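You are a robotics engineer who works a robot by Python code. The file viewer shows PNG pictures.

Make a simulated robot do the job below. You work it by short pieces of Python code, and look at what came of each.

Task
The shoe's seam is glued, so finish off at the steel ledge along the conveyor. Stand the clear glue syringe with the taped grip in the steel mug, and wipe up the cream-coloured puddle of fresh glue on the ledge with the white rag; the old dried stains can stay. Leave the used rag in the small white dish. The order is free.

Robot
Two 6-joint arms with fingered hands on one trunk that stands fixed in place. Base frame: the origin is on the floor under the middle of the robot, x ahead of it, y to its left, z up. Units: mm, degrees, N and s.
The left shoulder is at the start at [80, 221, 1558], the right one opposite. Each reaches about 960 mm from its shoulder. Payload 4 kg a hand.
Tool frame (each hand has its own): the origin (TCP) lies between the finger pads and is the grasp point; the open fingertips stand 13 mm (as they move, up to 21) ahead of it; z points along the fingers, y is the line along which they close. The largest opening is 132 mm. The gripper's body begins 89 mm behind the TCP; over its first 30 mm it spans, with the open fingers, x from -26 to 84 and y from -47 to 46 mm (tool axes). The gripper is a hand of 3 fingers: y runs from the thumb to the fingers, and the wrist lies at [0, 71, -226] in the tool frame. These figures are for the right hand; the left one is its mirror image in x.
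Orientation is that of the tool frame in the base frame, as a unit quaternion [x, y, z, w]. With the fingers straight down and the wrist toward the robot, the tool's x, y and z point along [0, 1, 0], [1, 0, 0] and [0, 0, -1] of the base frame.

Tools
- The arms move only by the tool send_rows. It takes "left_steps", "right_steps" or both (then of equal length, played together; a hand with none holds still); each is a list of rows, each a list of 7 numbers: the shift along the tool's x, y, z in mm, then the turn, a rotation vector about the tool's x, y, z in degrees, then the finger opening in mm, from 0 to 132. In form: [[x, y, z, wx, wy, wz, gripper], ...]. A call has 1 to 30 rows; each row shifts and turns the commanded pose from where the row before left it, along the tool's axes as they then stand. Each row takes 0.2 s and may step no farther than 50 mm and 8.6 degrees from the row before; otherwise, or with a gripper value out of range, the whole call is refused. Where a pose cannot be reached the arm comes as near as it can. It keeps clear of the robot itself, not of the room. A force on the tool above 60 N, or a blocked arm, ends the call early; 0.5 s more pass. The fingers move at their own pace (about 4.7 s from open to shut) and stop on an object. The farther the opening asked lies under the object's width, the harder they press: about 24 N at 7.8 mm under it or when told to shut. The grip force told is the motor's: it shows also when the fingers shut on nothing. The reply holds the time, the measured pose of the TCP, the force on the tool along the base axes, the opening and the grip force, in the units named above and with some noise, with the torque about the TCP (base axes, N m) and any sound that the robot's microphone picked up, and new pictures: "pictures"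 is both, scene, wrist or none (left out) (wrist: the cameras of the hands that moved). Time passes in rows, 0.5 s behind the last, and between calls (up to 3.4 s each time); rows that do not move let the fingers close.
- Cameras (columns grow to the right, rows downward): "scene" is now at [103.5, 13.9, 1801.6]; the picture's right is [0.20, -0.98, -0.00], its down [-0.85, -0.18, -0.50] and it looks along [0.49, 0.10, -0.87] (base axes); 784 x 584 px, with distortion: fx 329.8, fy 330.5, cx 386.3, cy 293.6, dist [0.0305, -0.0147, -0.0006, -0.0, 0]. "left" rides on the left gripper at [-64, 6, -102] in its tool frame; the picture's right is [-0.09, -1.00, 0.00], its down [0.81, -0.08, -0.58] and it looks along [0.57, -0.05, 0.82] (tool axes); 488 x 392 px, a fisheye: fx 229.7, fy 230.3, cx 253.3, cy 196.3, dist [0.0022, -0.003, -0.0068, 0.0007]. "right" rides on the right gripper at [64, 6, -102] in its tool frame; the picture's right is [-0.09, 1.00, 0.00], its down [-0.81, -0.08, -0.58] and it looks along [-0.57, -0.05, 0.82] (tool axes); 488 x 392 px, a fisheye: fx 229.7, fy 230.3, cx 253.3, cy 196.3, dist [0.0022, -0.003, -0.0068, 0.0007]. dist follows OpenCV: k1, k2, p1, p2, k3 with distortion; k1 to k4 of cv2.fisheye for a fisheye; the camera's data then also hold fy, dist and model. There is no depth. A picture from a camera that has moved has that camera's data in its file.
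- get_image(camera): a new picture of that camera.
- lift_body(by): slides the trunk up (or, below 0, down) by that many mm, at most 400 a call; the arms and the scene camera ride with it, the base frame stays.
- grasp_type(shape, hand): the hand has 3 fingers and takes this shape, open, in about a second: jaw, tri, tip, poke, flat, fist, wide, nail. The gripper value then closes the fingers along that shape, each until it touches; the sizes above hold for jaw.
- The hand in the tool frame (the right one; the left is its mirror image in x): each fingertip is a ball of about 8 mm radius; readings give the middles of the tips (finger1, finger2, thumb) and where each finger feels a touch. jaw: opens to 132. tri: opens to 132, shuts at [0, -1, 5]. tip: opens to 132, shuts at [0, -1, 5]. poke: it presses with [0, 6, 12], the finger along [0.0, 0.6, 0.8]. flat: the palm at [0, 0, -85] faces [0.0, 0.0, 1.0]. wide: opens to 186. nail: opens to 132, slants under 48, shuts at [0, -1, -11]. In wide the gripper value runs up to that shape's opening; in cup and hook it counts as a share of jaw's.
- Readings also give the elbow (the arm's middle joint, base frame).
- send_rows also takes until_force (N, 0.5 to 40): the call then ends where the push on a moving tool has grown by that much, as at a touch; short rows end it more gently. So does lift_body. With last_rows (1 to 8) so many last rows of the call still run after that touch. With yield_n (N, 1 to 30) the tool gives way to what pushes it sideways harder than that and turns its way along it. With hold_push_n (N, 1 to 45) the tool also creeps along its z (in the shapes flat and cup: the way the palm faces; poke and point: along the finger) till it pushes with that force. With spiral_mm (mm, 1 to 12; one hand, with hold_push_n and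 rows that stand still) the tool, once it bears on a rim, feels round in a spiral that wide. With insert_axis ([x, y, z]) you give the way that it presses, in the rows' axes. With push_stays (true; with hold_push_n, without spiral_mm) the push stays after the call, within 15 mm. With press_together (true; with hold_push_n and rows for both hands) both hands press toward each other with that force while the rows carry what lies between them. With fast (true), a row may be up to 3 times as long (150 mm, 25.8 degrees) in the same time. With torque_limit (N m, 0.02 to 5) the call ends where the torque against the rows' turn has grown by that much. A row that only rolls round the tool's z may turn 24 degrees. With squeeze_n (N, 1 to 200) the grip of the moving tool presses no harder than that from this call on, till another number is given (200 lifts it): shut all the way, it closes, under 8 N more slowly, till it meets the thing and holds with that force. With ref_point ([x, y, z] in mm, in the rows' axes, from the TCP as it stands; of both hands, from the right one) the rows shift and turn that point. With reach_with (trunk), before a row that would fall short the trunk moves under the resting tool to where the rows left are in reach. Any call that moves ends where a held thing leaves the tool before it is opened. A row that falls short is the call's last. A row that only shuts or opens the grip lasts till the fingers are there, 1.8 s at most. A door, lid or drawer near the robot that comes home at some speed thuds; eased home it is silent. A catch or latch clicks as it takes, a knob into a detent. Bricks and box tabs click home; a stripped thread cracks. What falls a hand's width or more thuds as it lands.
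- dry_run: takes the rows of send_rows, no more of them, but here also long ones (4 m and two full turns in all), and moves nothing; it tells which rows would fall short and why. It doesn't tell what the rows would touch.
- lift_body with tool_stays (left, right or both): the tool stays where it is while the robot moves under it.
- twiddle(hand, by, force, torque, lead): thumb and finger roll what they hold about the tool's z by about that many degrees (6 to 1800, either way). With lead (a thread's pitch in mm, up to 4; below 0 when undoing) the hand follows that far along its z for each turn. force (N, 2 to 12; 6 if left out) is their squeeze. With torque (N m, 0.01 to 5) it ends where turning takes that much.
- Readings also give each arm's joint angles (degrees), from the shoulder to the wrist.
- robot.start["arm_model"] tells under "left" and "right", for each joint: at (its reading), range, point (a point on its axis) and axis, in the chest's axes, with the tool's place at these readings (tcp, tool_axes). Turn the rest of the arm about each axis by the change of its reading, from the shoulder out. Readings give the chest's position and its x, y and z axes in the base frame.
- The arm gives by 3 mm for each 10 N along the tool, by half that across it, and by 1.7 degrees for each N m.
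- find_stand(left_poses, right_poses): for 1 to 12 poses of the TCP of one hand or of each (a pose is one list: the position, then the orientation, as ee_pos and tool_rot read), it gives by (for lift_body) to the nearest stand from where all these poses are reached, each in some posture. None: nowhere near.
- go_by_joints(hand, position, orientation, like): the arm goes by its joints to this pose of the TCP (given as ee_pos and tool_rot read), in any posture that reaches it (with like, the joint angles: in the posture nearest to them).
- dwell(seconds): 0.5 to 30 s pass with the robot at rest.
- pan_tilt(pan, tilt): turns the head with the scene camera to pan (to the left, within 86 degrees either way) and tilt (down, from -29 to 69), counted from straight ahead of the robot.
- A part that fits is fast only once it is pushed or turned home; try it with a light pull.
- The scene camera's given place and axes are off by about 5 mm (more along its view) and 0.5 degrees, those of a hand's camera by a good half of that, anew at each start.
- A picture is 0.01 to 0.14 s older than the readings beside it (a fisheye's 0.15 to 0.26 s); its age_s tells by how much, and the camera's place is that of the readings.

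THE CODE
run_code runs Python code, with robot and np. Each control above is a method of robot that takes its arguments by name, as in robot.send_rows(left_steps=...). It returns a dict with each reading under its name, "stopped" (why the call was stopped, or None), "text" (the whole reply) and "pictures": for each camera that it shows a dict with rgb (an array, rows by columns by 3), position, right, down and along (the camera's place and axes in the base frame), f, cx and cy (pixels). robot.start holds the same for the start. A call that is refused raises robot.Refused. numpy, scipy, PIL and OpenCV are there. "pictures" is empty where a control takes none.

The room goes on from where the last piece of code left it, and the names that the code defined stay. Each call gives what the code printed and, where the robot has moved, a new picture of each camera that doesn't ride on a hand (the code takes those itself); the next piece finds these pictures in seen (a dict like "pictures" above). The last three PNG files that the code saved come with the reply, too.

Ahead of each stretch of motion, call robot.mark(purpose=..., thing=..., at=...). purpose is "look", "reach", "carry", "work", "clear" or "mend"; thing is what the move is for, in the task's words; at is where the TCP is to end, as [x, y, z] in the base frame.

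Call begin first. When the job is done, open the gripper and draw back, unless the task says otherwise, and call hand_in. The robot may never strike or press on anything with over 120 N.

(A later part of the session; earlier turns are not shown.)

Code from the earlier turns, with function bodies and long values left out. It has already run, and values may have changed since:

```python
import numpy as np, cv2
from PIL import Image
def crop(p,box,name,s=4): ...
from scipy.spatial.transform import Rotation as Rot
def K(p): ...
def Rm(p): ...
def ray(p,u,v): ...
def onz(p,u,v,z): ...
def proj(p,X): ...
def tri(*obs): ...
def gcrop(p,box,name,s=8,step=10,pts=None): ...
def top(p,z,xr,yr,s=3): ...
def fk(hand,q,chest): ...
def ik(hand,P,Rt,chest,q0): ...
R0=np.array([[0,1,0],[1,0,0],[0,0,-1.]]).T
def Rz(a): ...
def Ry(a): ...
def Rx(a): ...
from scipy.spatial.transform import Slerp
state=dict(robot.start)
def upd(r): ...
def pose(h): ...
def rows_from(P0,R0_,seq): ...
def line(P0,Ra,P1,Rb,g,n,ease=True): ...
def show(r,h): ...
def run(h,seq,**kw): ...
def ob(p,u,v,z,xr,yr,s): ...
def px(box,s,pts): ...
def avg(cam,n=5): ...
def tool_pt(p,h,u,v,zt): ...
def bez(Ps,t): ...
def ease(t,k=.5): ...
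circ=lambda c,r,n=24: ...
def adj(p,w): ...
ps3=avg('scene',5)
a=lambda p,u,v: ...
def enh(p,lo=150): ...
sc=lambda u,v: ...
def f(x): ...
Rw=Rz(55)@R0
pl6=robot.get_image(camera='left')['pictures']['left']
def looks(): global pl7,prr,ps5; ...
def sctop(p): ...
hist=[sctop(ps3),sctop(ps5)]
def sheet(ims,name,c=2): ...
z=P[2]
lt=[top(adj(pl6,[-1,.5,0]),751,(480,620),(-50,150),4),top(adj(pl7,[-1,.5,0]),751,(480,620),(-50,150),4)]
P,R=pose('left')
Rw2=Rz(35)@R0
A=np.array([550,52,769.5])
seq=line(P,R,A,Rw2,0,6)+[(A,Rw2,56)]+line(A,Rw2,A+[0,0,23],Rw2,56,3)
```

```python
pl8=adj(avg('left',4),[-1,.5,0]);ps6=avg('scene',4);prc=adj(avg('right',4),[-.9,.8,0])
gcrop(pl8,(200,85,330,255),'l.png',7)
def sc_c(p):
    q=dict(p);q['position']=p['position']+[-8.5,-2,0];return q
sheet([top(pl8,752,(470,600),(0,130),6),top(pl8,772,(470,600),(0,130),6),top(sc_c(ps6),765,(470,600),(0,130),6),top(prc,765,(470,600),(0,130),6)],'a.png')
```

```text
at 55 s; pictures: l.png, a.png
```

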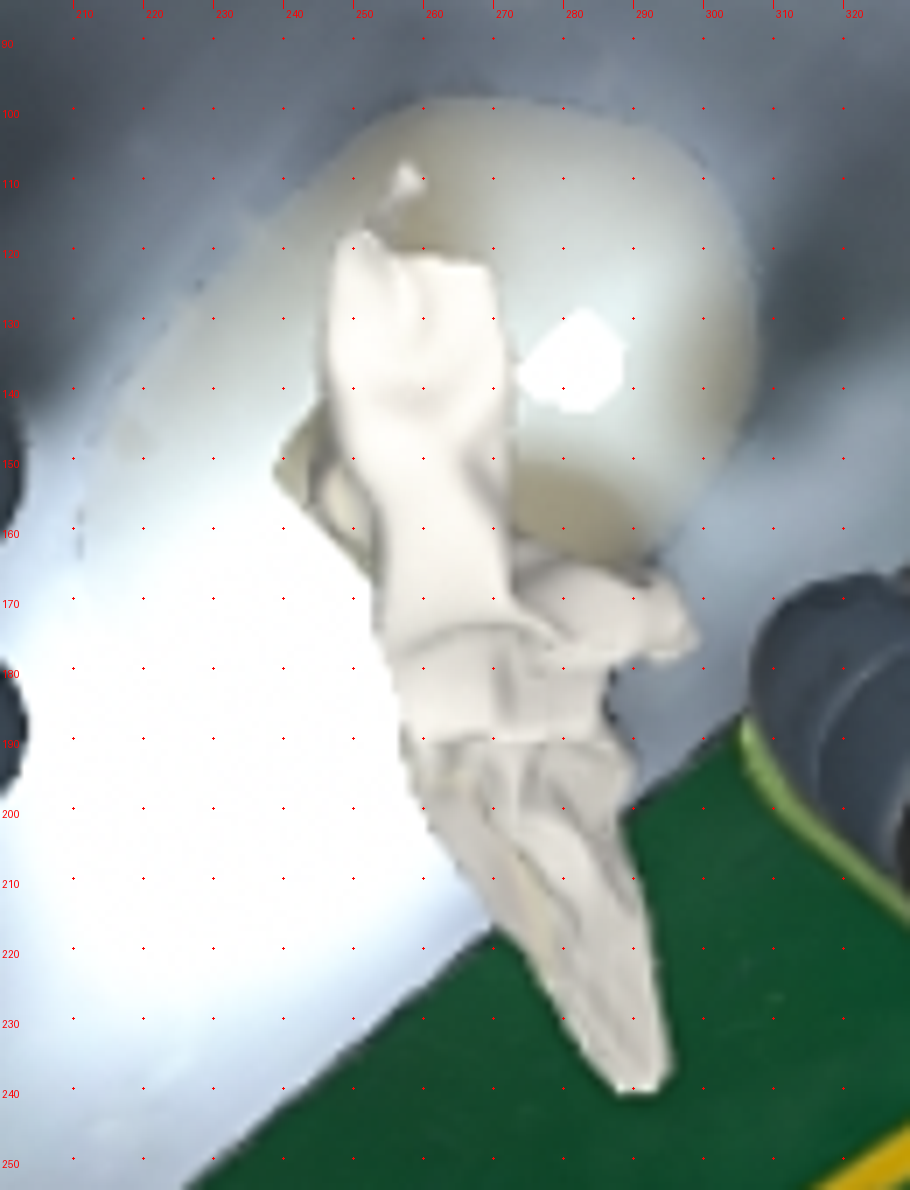

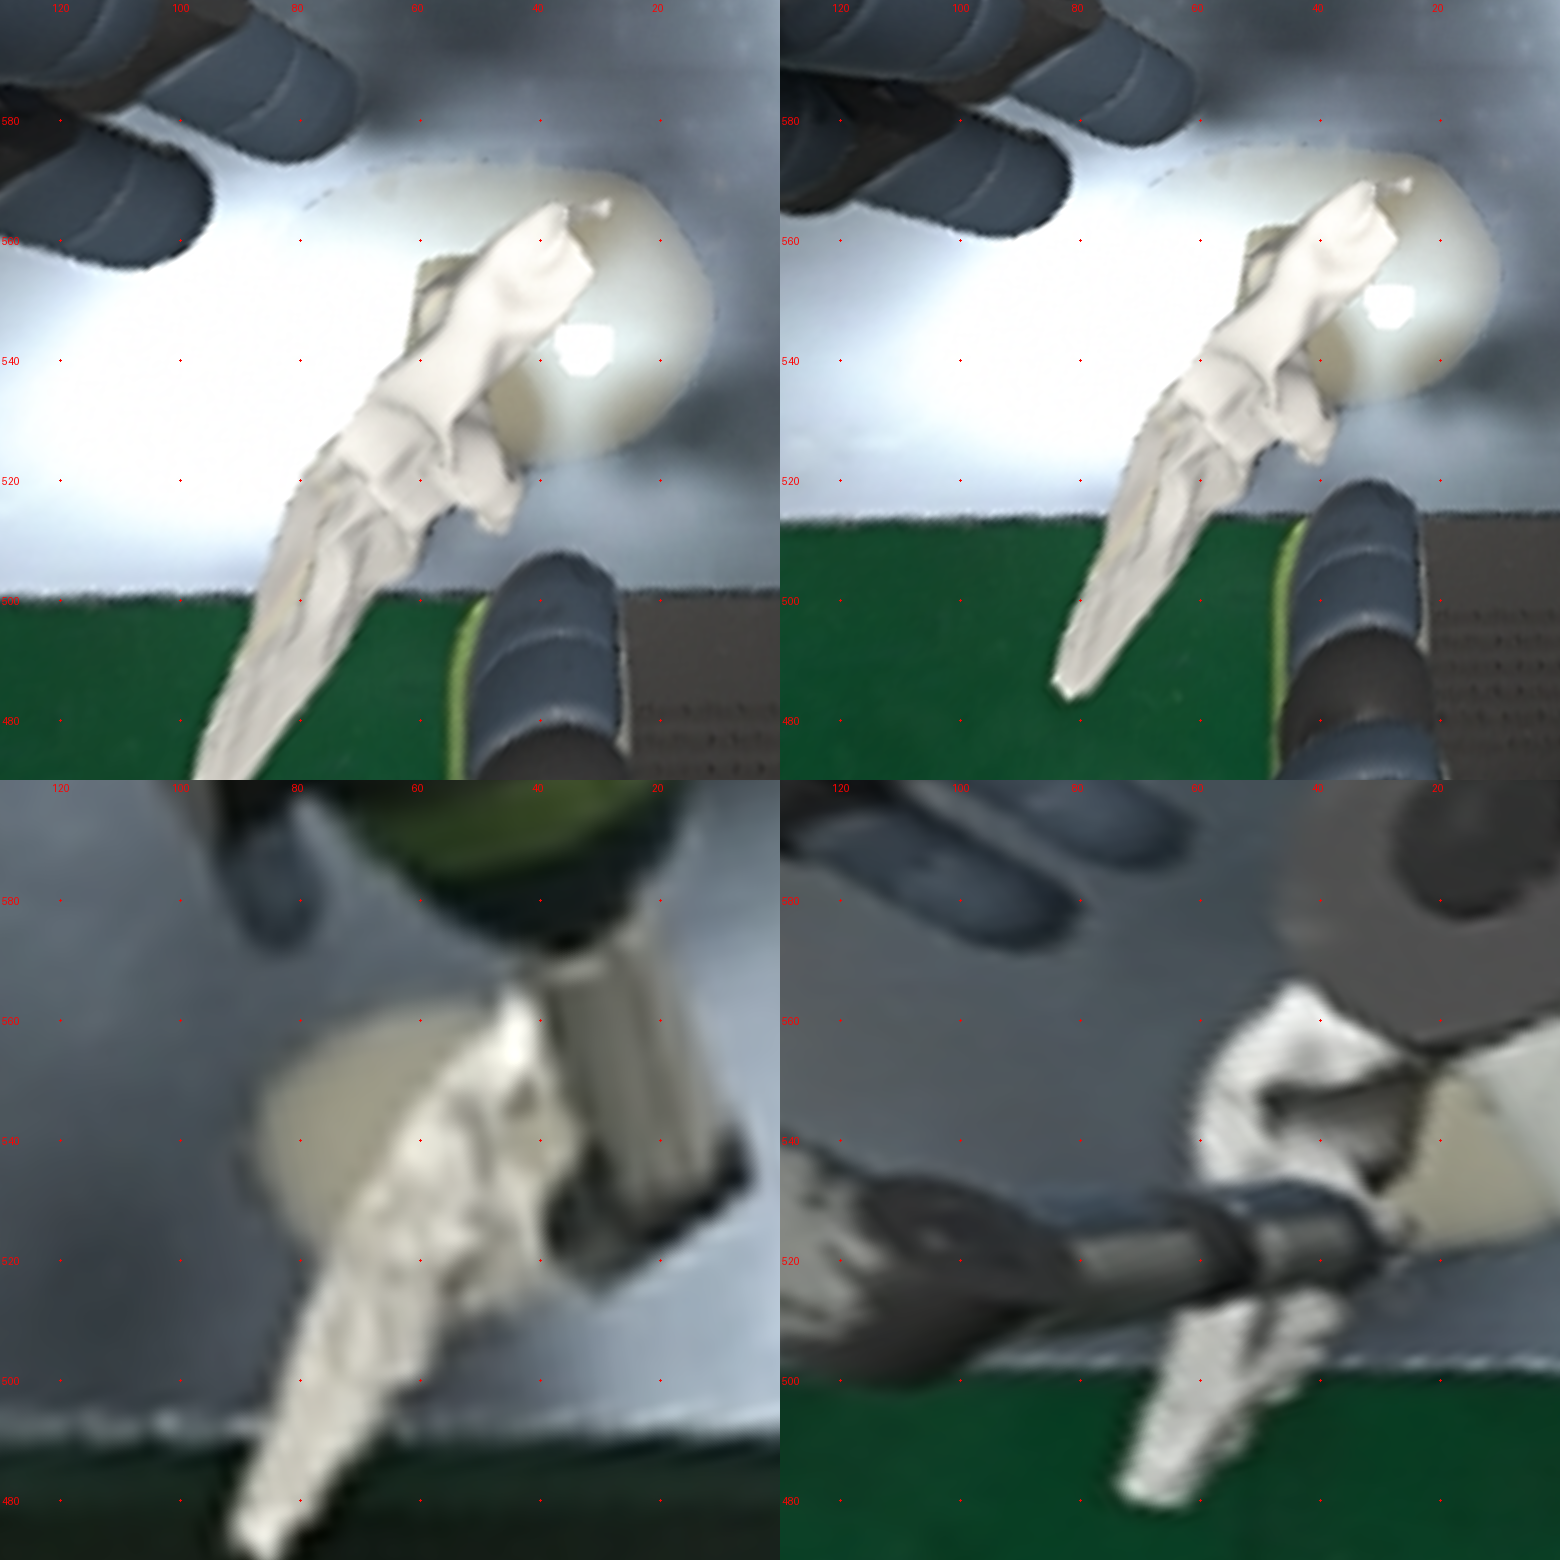

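```python
robot.mark(purpose='mend',thing='white rag',at=[547,46,767])
P,R=pose('left')
G=np.array([547,46,776.5])
seq=line(P,R,G,Rw,32,4)+[(G,Rw,0),(G,Rw,0)]
r=run('left',seq,squeeze_n=20)
pa=robot.get_image(camera='left')['pictures']['left'];gcrop(pa,(190,95,340,275),'r.png',6)
P,R=pose('left')
r=run('left',line(P,R,[P[0],P[1],763],Rw,0,5,ease=False),until_force=3)
pb=robot.get_image(camera='left')['pictures']['left'];gcrop(pb,(190,95,340,275),'l.png',6)
ps5=avg('scene',3);gcrop(ps5,(370,285,440,345),'a.png',14)
```

```text
stopped None t 58.8
  left_ee_pos [547.7, 45.7, 776.1]
  left_tool_rot [0.304, 0.953, 0.001, -0.002]
  left_ft_force [-0.4, 0.0, -0.4]
  left_mean force [-0.17, -0.22, -0.01]
  left_ft_torque [0.03, 0.01, -0.03]
  left_grip_width 0.1
  left_grip_force 20.2
  left_shape jaw
  left_fingertips [[-11.4, 3.7, 6.1], [11.9, 3.1, 7.4], [0.5, -6.7, 5.2]]
  left_joint angles [-13.0, 24.1, 0.0, 56.7, 36.7, -96.9, 66.8]
  left_elbow [262.4, 178.9, 1096.7]
  left joints allow a turn about the tool's z of [250.0, -100.0]
  chest [3.0, -1.1, 1422.7]
["left joints allow a turn about the tool's z of: [250.0, -100.0]"]
stopped stopped in row 5 (left hand): the force on the tool changed by as much as was asked; the commanded pose now lies on the row's line, as far along as the tool got t 60.6
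  left_ee_pos [546.8, 47.6, 766.1]
  left_tool_rot [0.3, 0.954, 0.003, 0.001]
  left_ft_force [-0.5, -0.9, 0.0]
  left_ft_torque [-0.01, 0.01, 0.0]
  left_grip_width 0.1
  left_grip_force 19.9
  left_shape jaw
  left_fingertips [[-11.4, 3.7, 6.1], [11.9, 3.1, 7.4], [0.5, -6.7, 5.2]]
  left_joint angles [-13.0, 24.4, 0.0, 54.5, 36.5, -94.8, 65.9]
  left_elbow [266.5, 176.9, 1100.2]
  left joints allow a turn about the tool's z of [250.0, -100.0]
  chest [3.1, -1.3, 1422.7]
["left joints allow a turn about the tool's z of: [250.0, -100.0]", "stopped in row 5 (left hand): the force on the tool changed by as much as was asked; the commanded pose now lies on the row's line, as far along as the tool got"]
at 61 s; pictures: scene, r.png, l.png, a.png
```

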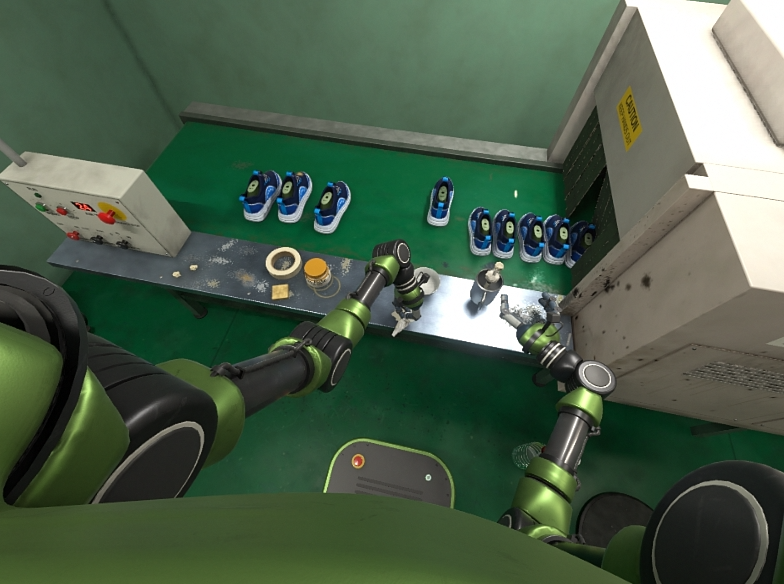

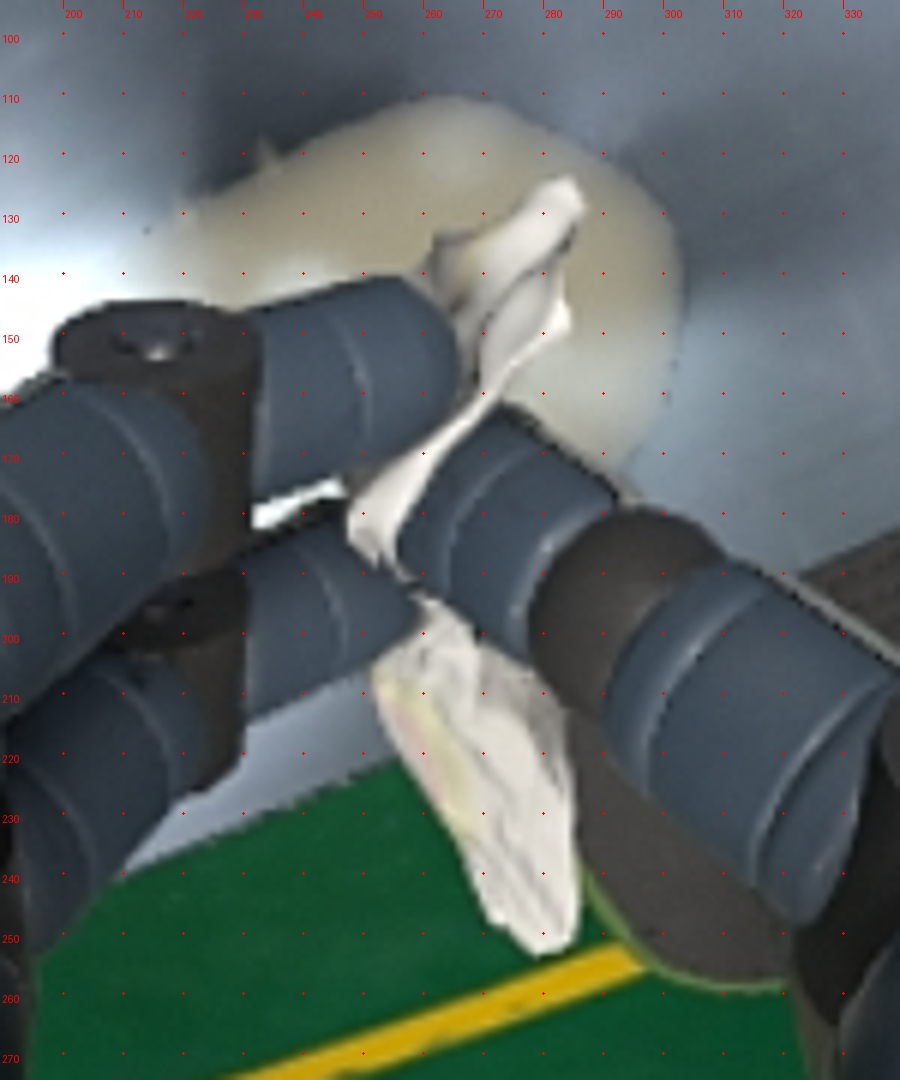

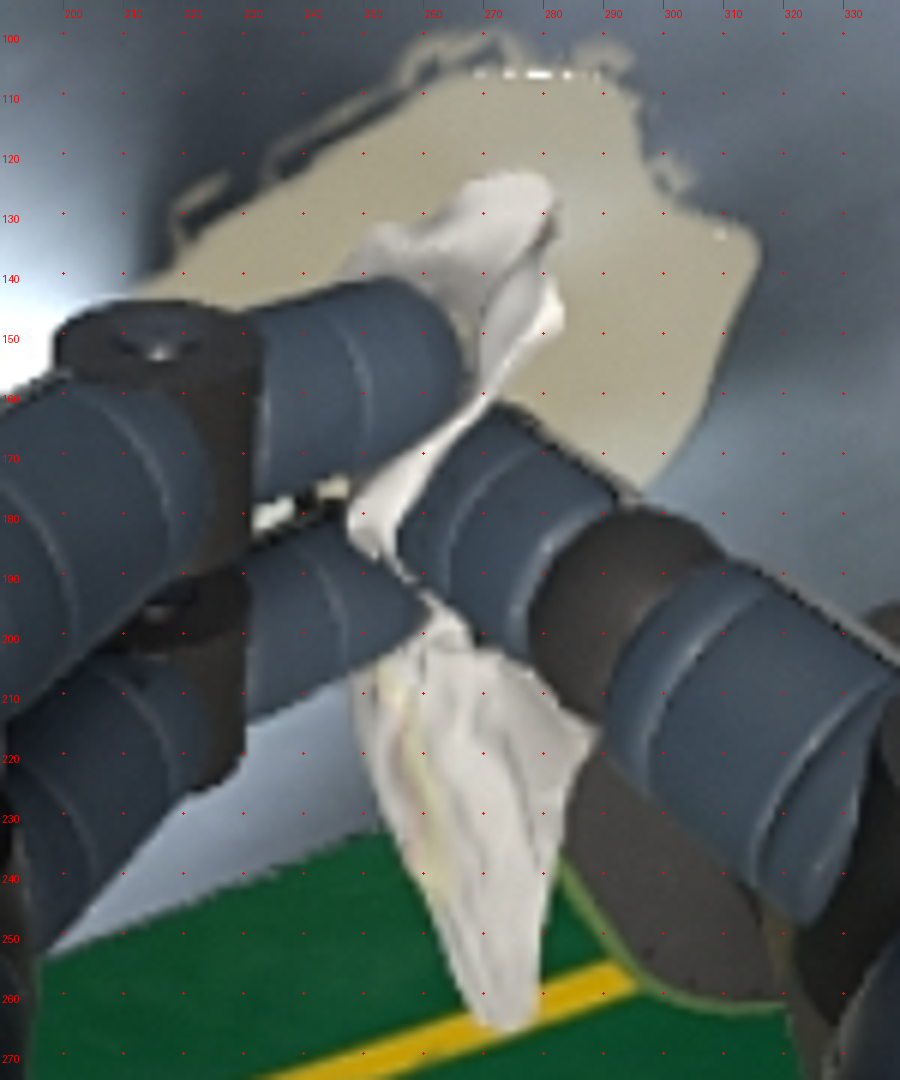

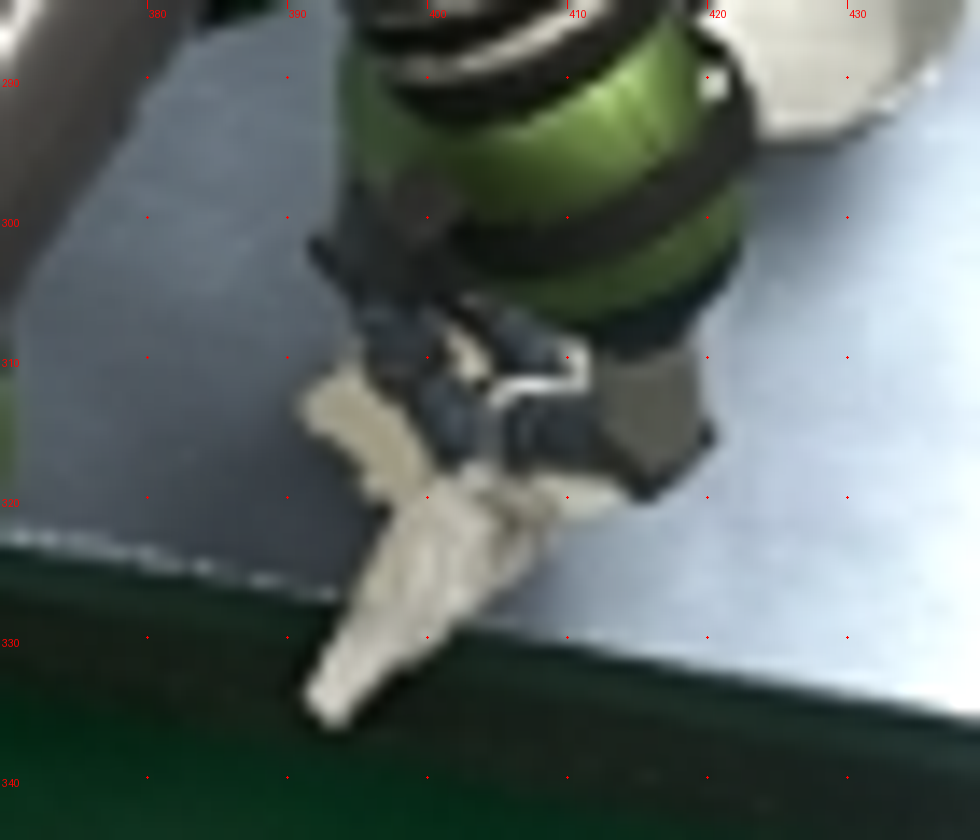

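```python
from scipy.interpolate import CubicSpline
def spline(pts,n,z,Rr,k=.25):
    pts=np.array(pts,float);d=np.r_[0,np.cumsum(np.linalg.norm(np.diff(pts,axis=0),axis=1)**.5)]
    cs=CubicSpline(d,pts,bc_type='natural');tt=np.linspace(0,d[-1],2000);xy=cs(tt);L=np.r_[0,np.cumsum(np.linalg.norm(np.diff(xy,axis=0),axis=1))]
    print('path',round(L[-1]),xy.min(0),xy.max(0))
    return [(np.r_[cs(np.interp(ease(i/n,k)*L[-1],L,tt)),z],Rr,0) for i in range(1,n+1)]
robot.mark(purpose='work',thing='puddle of fresh glue',at=[552,102,766])
P,R=pose('left')
r=run('left',spline([P[:2],[543,24],[553,14],[561,35],[558,70],[552,102]],26,P[2],Rw),hold_push_n=4)
looks();hist.append(sctop(ps5));lt.append(top(adj(pl7,[-1,.5,0]),751,(480,620),(-50,150),4))
sheet(hist[-2:]+lt[-2:],'a.png')
```

```text
path 131 [542.3  13.9] [561.3 102. ]
stopped None t 66.3
  left_ee_pos [554.1, 98.6, 766.2]
  left_tool_rot [0.3, 0.954, -0.005, -0.001]
  left_ft_force [0.4, -1.2, 3.8]
  left_ft_torque [0.03, 0.02, 0.01]
  left_grip_width 0.1
  left_grip_force 19.8
  left_shape jaw
  left_fingertips [[-11.4, 3.7, 6.1], [11.7, 2.8, 7.1], [0.5, -6.7, 5.2]]
  left_joint angles [-6.8, 24.2, 0.0, 54.6, 35.5, -98.6, 60.9]
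  left_elbow [266.1, 198.8, 1095.1]
  left joints allow a turn about the tool's z of [240.0, -100.0]
  chest [2.5, -1.1, 1422.7]
["left joints allow a turn about the tool's z of: [240.0, -100.0]"]
at 66 s; pictures: scene, l.png, r.png, a.png
```

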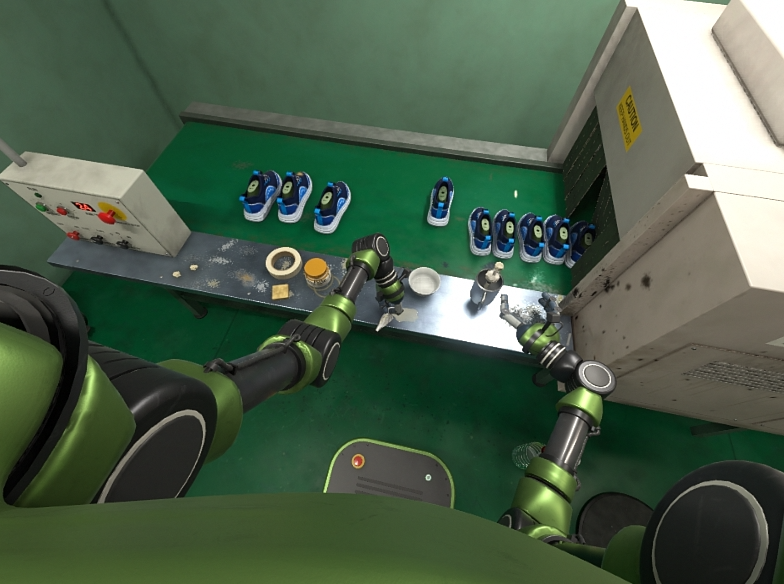

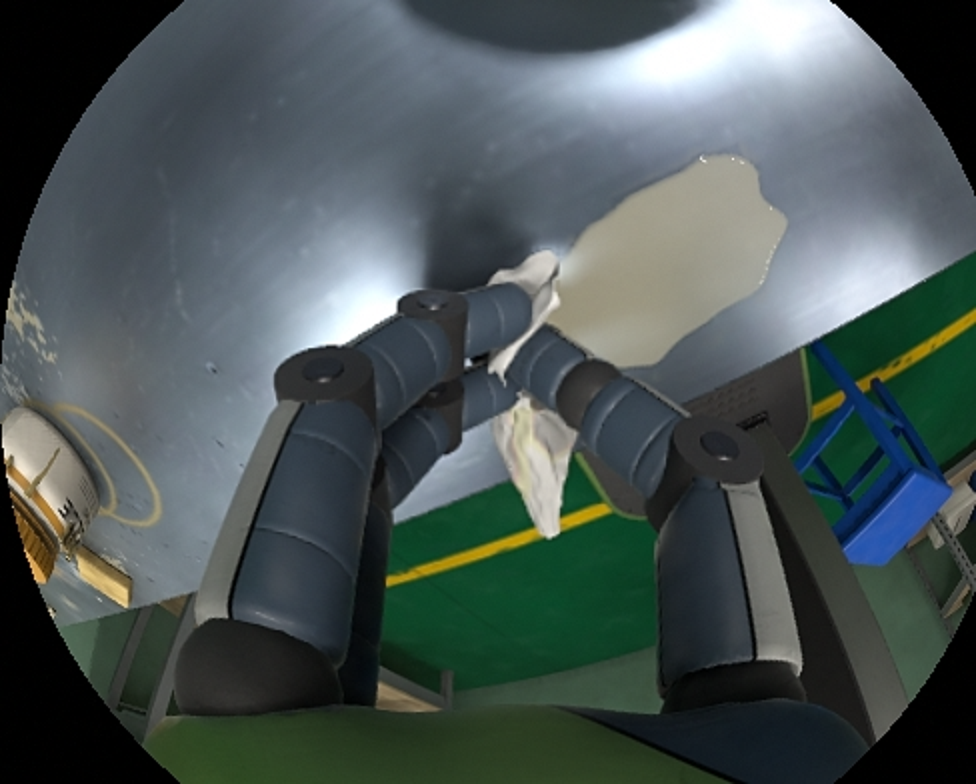

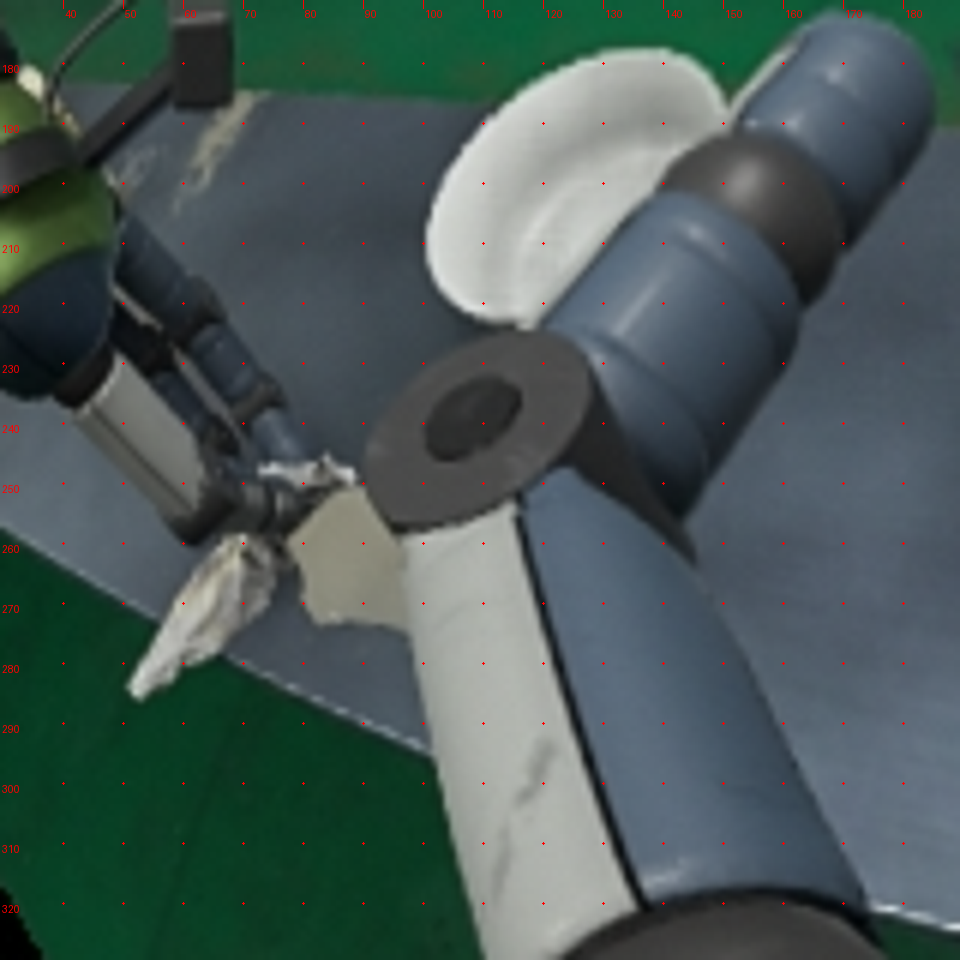

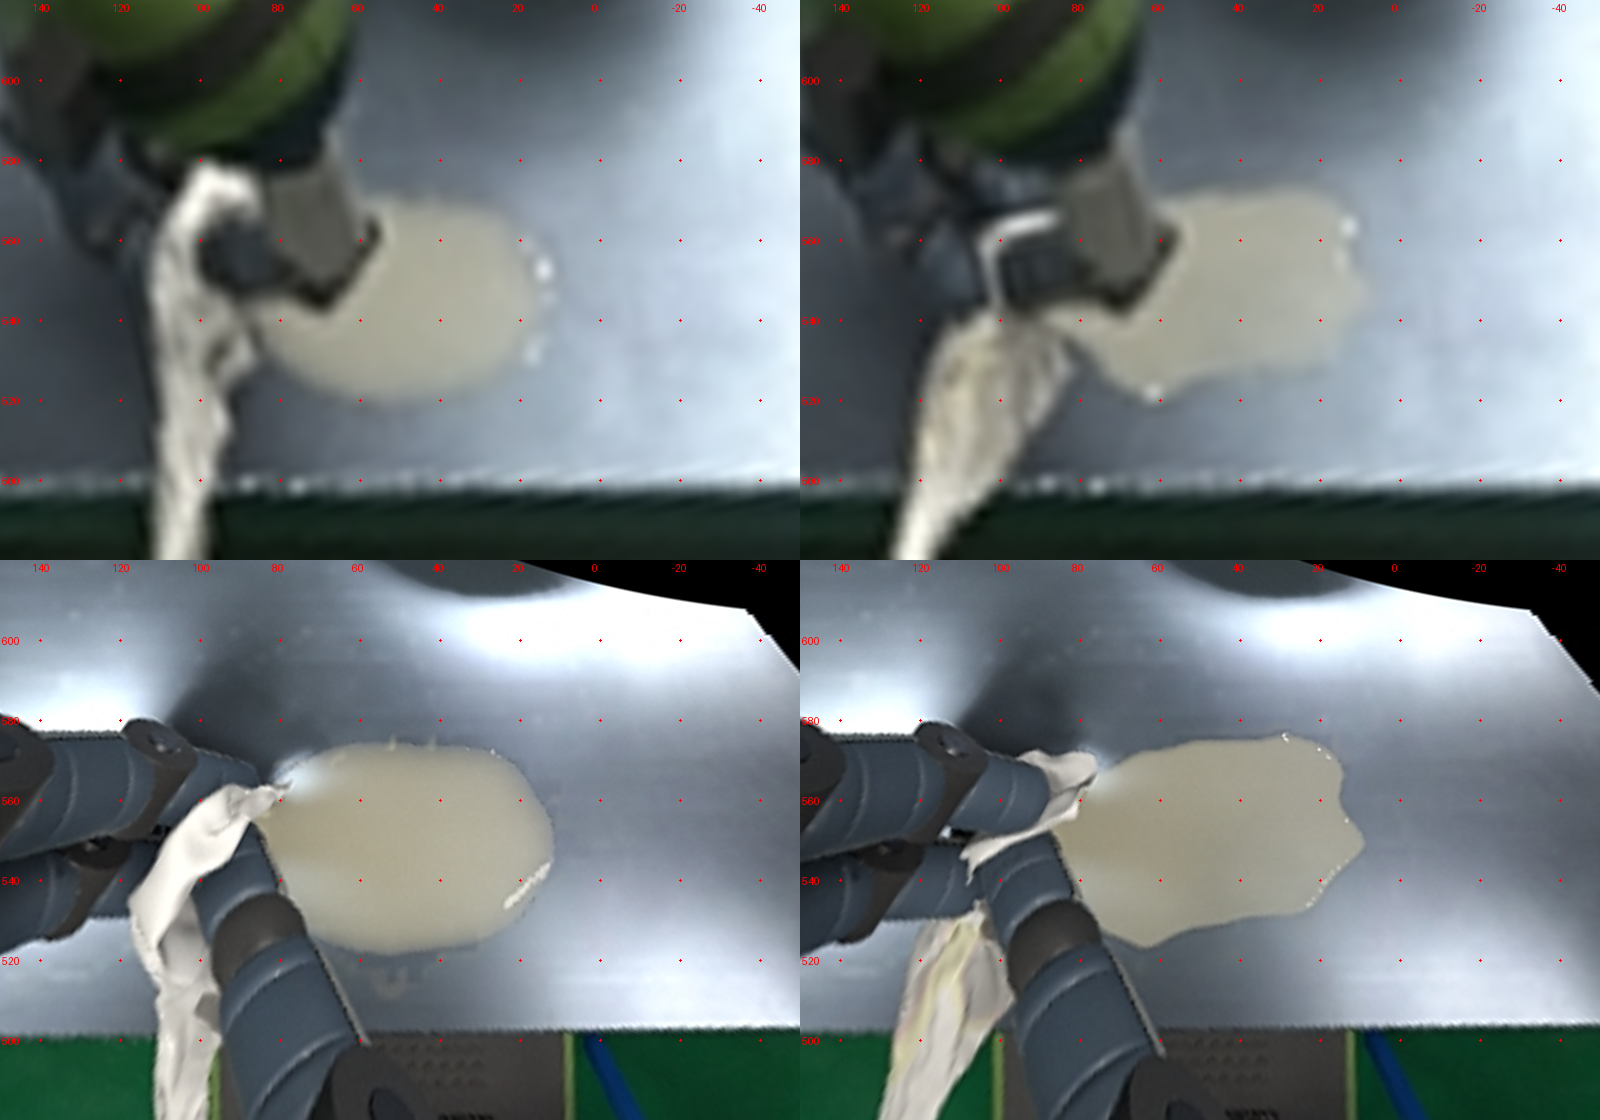

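```python
def samp(im,x,y,r=12):
    a=np.array(im).astype(float);u=int((150-y)*4);v=int((620-x)*4);return np.median(a[v-r:v+r,u-r:u+r].reshape(-1,3),0)
for name,L in (('left',lt),('scene',hist)):
    for im in L: print(name,[samp(im,*p) for p in ((550,50),(550,30),(533,50))],'bg',samp(im,511,30),samp(im,550,-10))
sheet(lt,'a.png')
```

```text
left [array([185., 178., 153.]), array([188., 182., 159.]), array([183., 178., 154.])] bg [100.  107.5 118. ] [122. 131. 144.]
left [array([163., 158., 137.]), array([164., 161., 145.]), array([157., 153., 135.])] bg [111. 119. 129.] [109. 118. 130.]
left [array([174., 169., 147.]), array([180., 177., 159.]), array([172., 168., 149.])] bg [113. 122. 133.] [129. 139. 152.]
left [array([153., 150., 131.]), array([161., 160., 147.]), array([149., 147., 133.])] bg [112. 122. 133.] [117. 125. 138.]
scene [array([192., 188., 163.]), array([195., 192., 169.]), array([191., 188., 164.])] bg [146. 159. 172.] [180. 196. 211.]
scene [array([174., 172., 148.]), array([169., 165., 142.]), array([169., 165., 143.])] bg [73. 82. 90.] [111. 113. 107.]
scene [array([175., 173., 154.]), array([178., 178., 163.]), array([173., 172., 154.])] bg [145.5 160.  173. ] [180. 195. 210.]
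scene [array([169., 169., 151.]), array([176., 177., 162.]), array([169., 169., 153.])] bg [145. 159. 172.] [179. 195. 210.]
scene [array([165., 165., 150.]), array([171., 173., 162.]), array([161., 163., 151.])] bg [144. 159. 171.] [179. 195. 209.]
at 66 s; pictures: a.png
```

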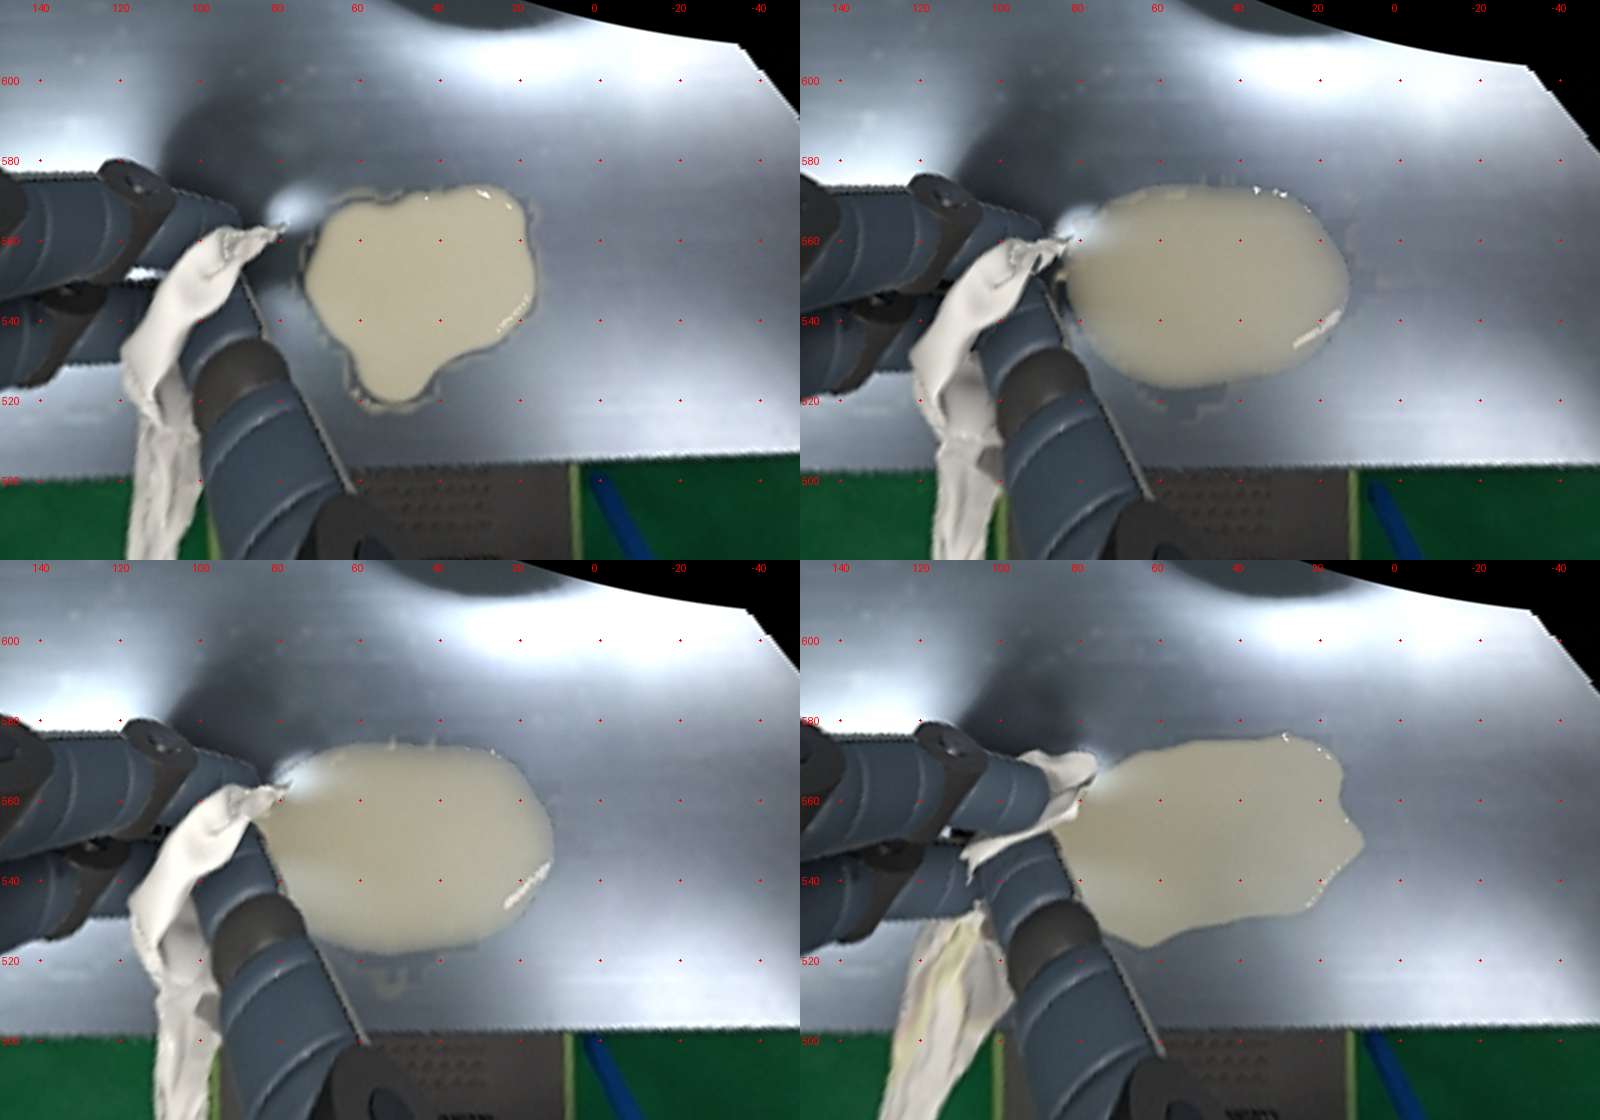

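```python
ch=np.array(state['chest position'])
Rc=Rz(2)@Rx(-5)@Ry(-2)@R0
for Pp in ([566,15,766],[566,40,766],[535,40,766],[540,10,766]):
    q,e=ik('left',np.array(Pp),Rc,ch,state['left_joint angles']);print('  ',Pp,q,round(e,1))
print(Rc[:,2])
robot.mark(purpose='work',thing='puddle of fresh glue',at=[552,20,766])
P,R=pose('left')
seq=spline([P[:2],[562,70],[562,40],[552,22],[540,32],[550,46],[563,34],[552,20],[540,32],[550,46],[563,34],[552,20]],30,P[2]-1,Rc,k=.1)
sl=Slerp([0,1],Rot.from_matrix([R,Rc]))
seq=[(p,sl(min(1,(i+1)/9)).as_matrix(),g) for i,(p,_,g) in enumerate(seq)]
r=run('left',seq,hold_push_n=4)
looks();hist.append(sctop(ps5));lt.append(top(adj(pl7,[-1,.5,0]),751,(480,620),(-50,150),4))
sheet(hist[-2:]+lt[-2:],'a.png')
```

```text
[566, 15, 766] [-18.3  47.7   0.   12.1  16.2 -94.6  14.8] 0.9
   [566, 40, 766] [ -16.    41.2    0.    25.    15.1 -101.5   14.5] 0.0
   [535, 40, 766] [ -16.9   30.6    0.    44.3   16.3 -109.6   17.8] 0.0
   [540, 10, 766] [ -19.7   34.7    0.    37.    17.6 -105.9   19.6] 0.0
[ 0.  -0.1 -1. ]
path 231 [539.9  20. ] [563.3  98.6]
stopped None t 72.8
  left_ee_pos [551.0, 22.1, 767.5]
  left_tool_rot [0.694, 0.718, -0.014, 0.043]
  left_ft_force [0.1, -0.3, 2.0]
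  left_ft_torque [0.03, 0.0, 0.0]
  left_grip_width 0.1
  left_grip_force 20.0
  left_shape jaw
  left_fingertips [[-11.4, 3.7, 6.1], [12.0, 2.6, 6.3], [0.5, -6.7, 5.2]]
  left_touch [None, [14.3, 0.7, 12.8], None]
  left_joint angles [-18.6, 34.5, 0.0, 37.9, 16.5, -106.5, 18.7]
  left_elbow [309.3, 141.1, 1135.9]
  left joints allow a turn about the tool's z of [190.0, -150.0]
  chest [2.8, -1.3, 1422.7]
["left joints allow a turn about the tool's z of: [190.0, -150.0]"]
at 73 s; pictures: scene, l.png, r.png, a.png
```

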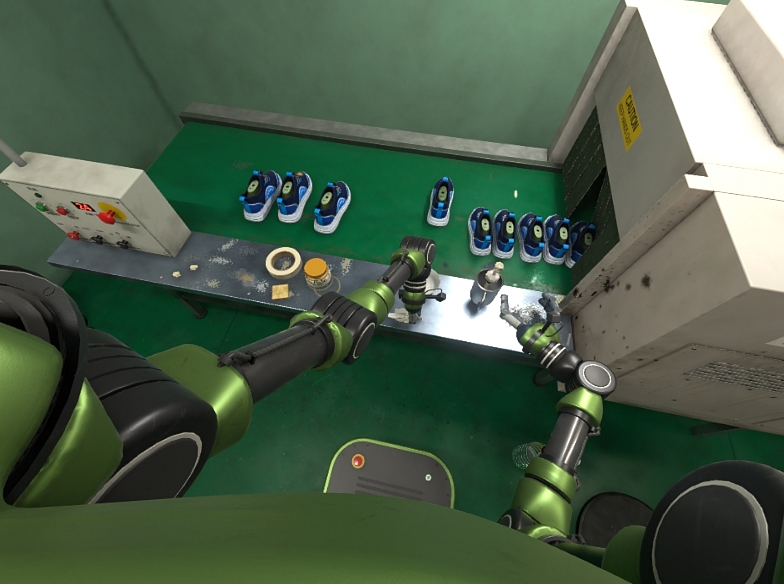

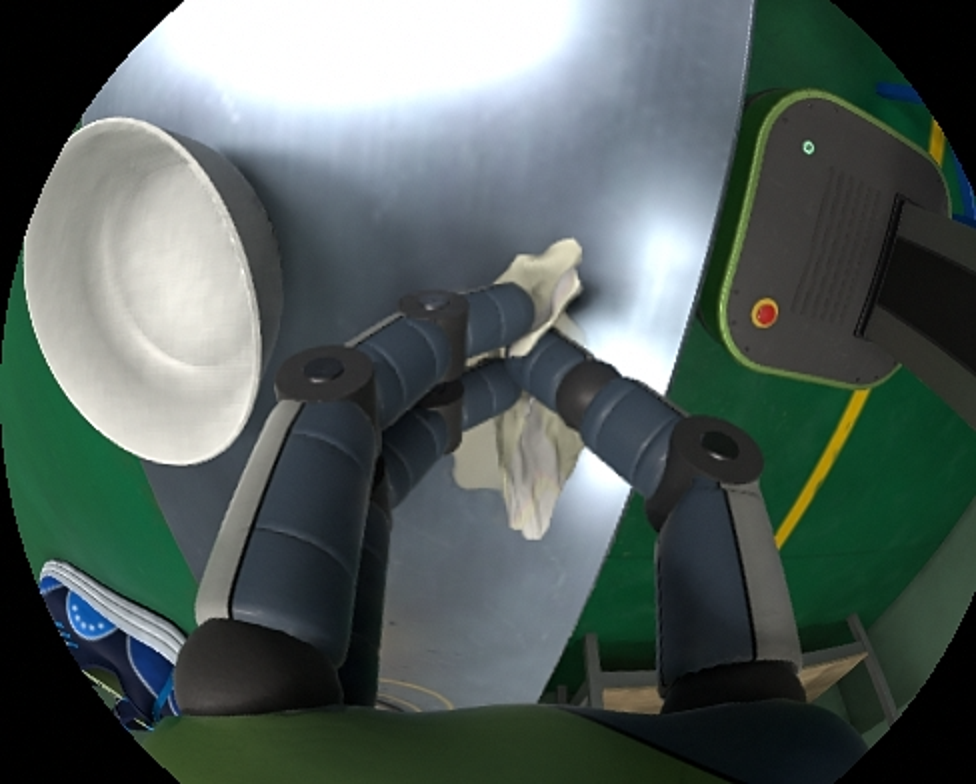

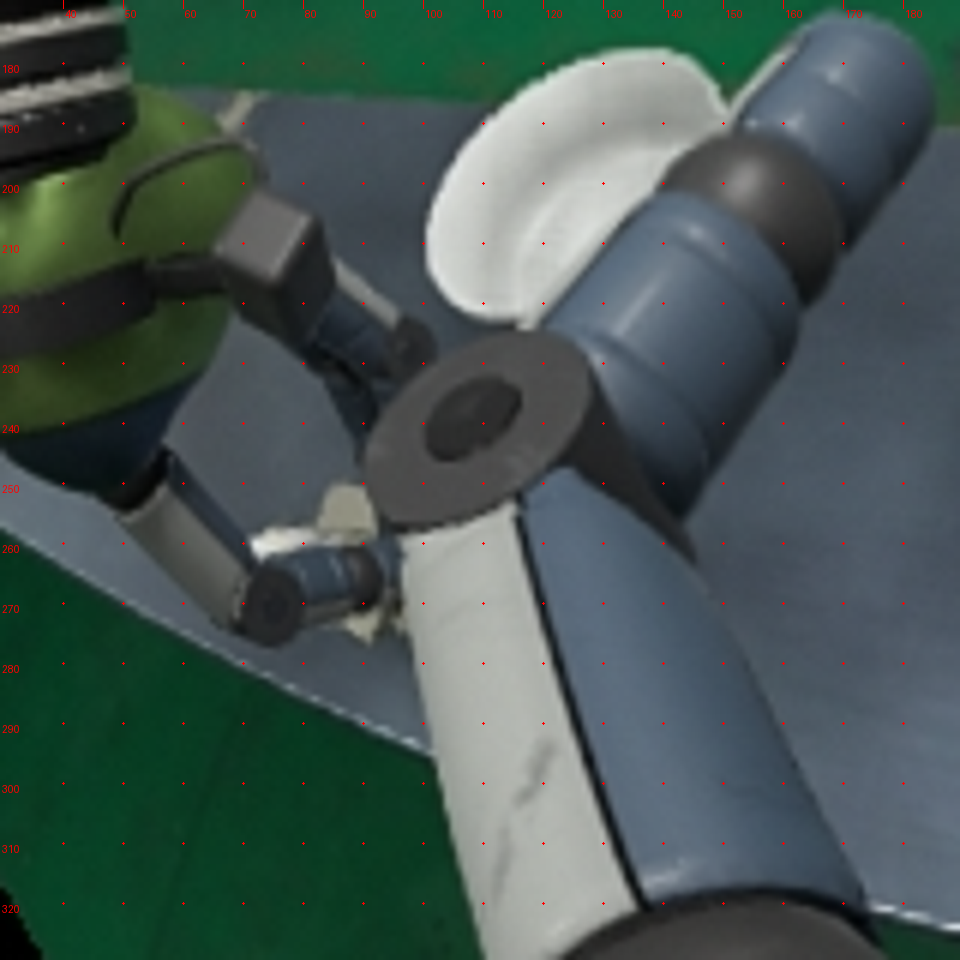

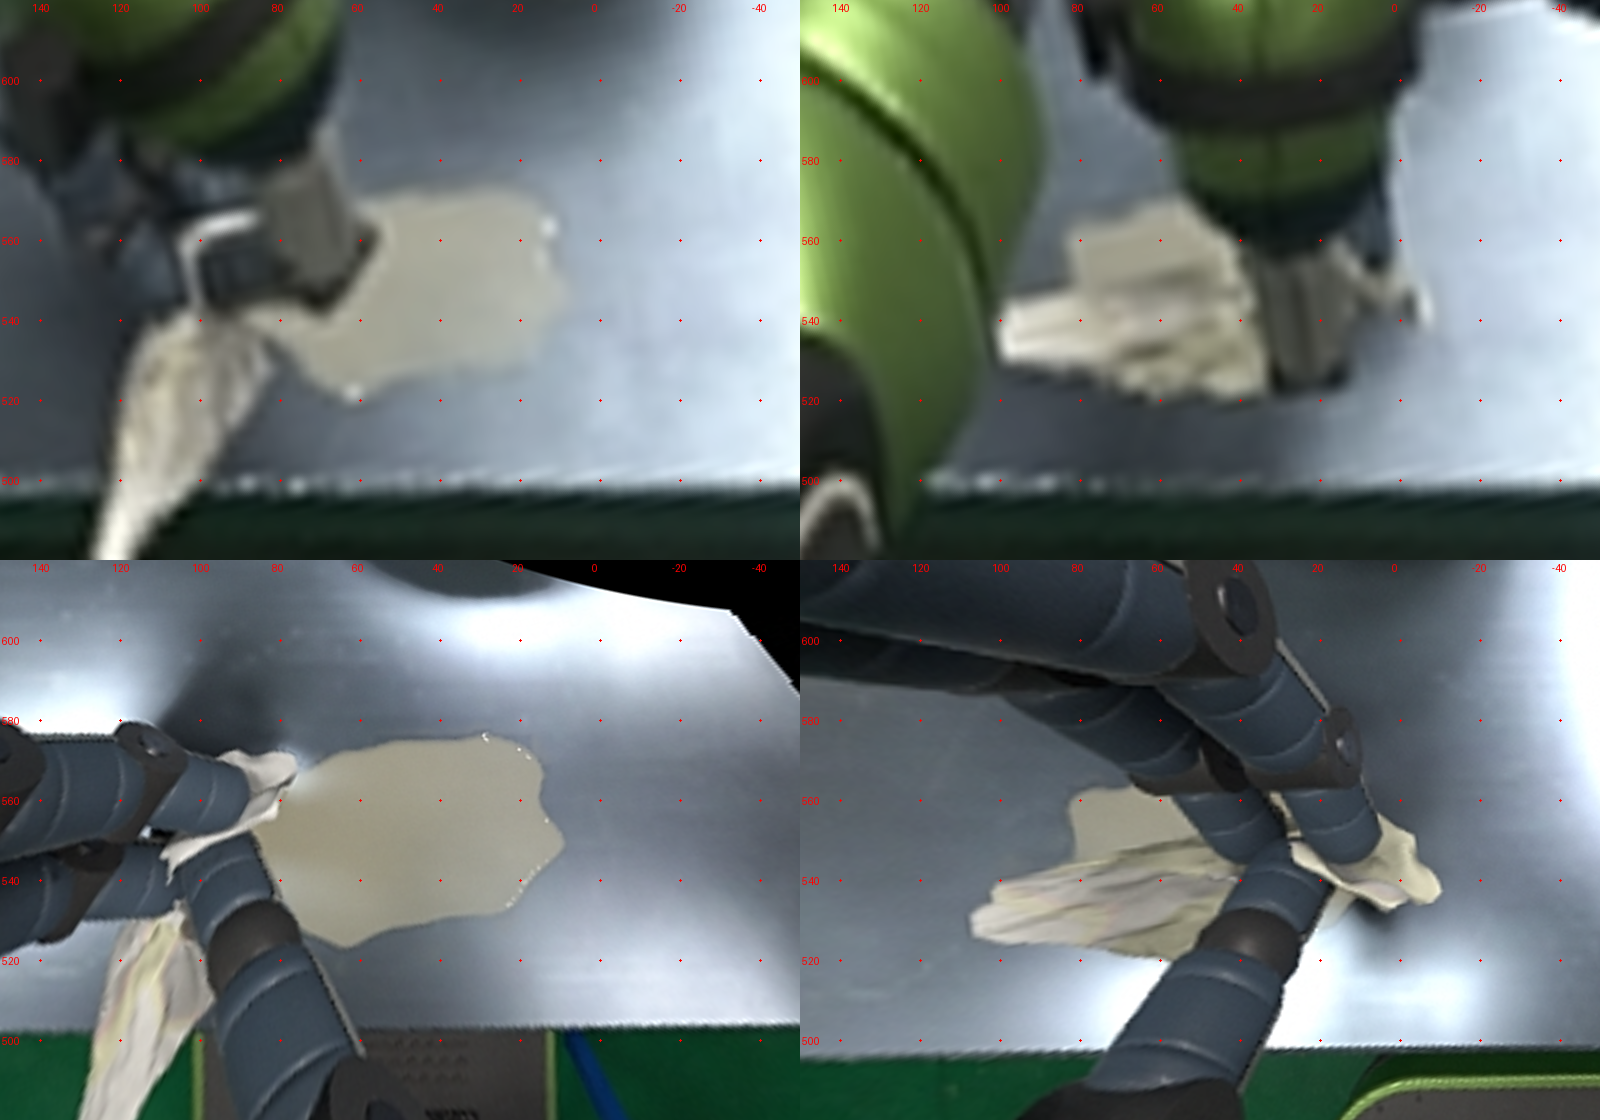

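```python
robot.mark(purpose='work',thing='puddle of fresh glue',at=[552,100,767])
Rc=Rz(2)@Rx(-4)@Ry(-3)@R0
P,R=pose('left')
r=run('left',spline([P[:2],[541,34],[554,50],[569,36],[557,20],[541,34],[554,50],[569,36],[557,20]],30,P[2],Rc,k=.1),hold_push_n=4)
if r is not None:
    P,R=pose('left')
    r=run('left',spline([P[:2],[541,34],[554,52],[569,38],[557,22],[543,38],[548,70],[552,100]],30,P[2],Rc,k=.1),hold_push_n=4)
looks();hist.append(sctop(ps5));lt.append(top(adj(pl7,[-1,.5,0]),751,(480,620),(-50,150),4))
sheet(hist[-2:]+lt[-2:],'a.png')
```

```text
path 172 [541.  20.] [569.1  50.1]
stopped None t 79.2
  left_ee_pos [556.3, 19.5, 767.2]
  left_tool_rot [0.693, 0.719, -0.006, 0.044]
  left_ft_force [-0.2, 0.6, 2.6]
  left_ft_torque [0.04, 0.01, 0.0]
  left_grip_width 0.1
  left_grip_force 19.4
  left_shape jaw
  left_fingertips [[-11.4, 3.7, 6.1], [12.0, 2.6, 6.3], [0.5, -6.7, 5.2]]
  left_touch [None, [13.6, 1.2, 12.3], None]
  left_joint angles [-18.8, 36.0, 0.0, 35.3, 16.0, -104.9, 18.9]
  left_elbow [320.0, 138.4, 1141.5]
  left joints allow a turn about the tool's z of [200.0, -150.0]
  chest [2.9, -1.4, 1422.7]
["left joints allow a turn about the tool's z of: [200.0, -150.0]"]
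path 176 [541.   19.5] [569. 100.]
stopped None t 85.8
  left_ee_pos [550.7, 99.2, 766.4]
  left_tool_rot [0.694, 0.718, -0.007, 0.044]
  left_ft_force [1.1, -0.9, 3.9]
  left_ft_torque [0.05, 0.0, 0.0]
  left_grip_width 0.1
  left_grip_force 20.2
  left_shape jaw
  left_fingertips [[-11.4, 3.7, 6.1], [12.0, 2.6, 6.3], [0.5, -6.7, 5.2]]
  left_touch [None, [15.5, 2.1, 13.5], None]
  left_joint angles [-11.0, 28.8, 0.0, 47.7, 11.9, -111.8, 12.4]
  left_elbow [288.4, 178.9, 1109.9]
  left joints allow a turn about the tool's z of [190.0, -160.0]
  chest [2.6, -1.3, 1422.7]
["left joints allow a turn about the tool's z of: [190.0, -160.0]"]
at 86 s; pictures: scene, l.png, r.png, a.png
```

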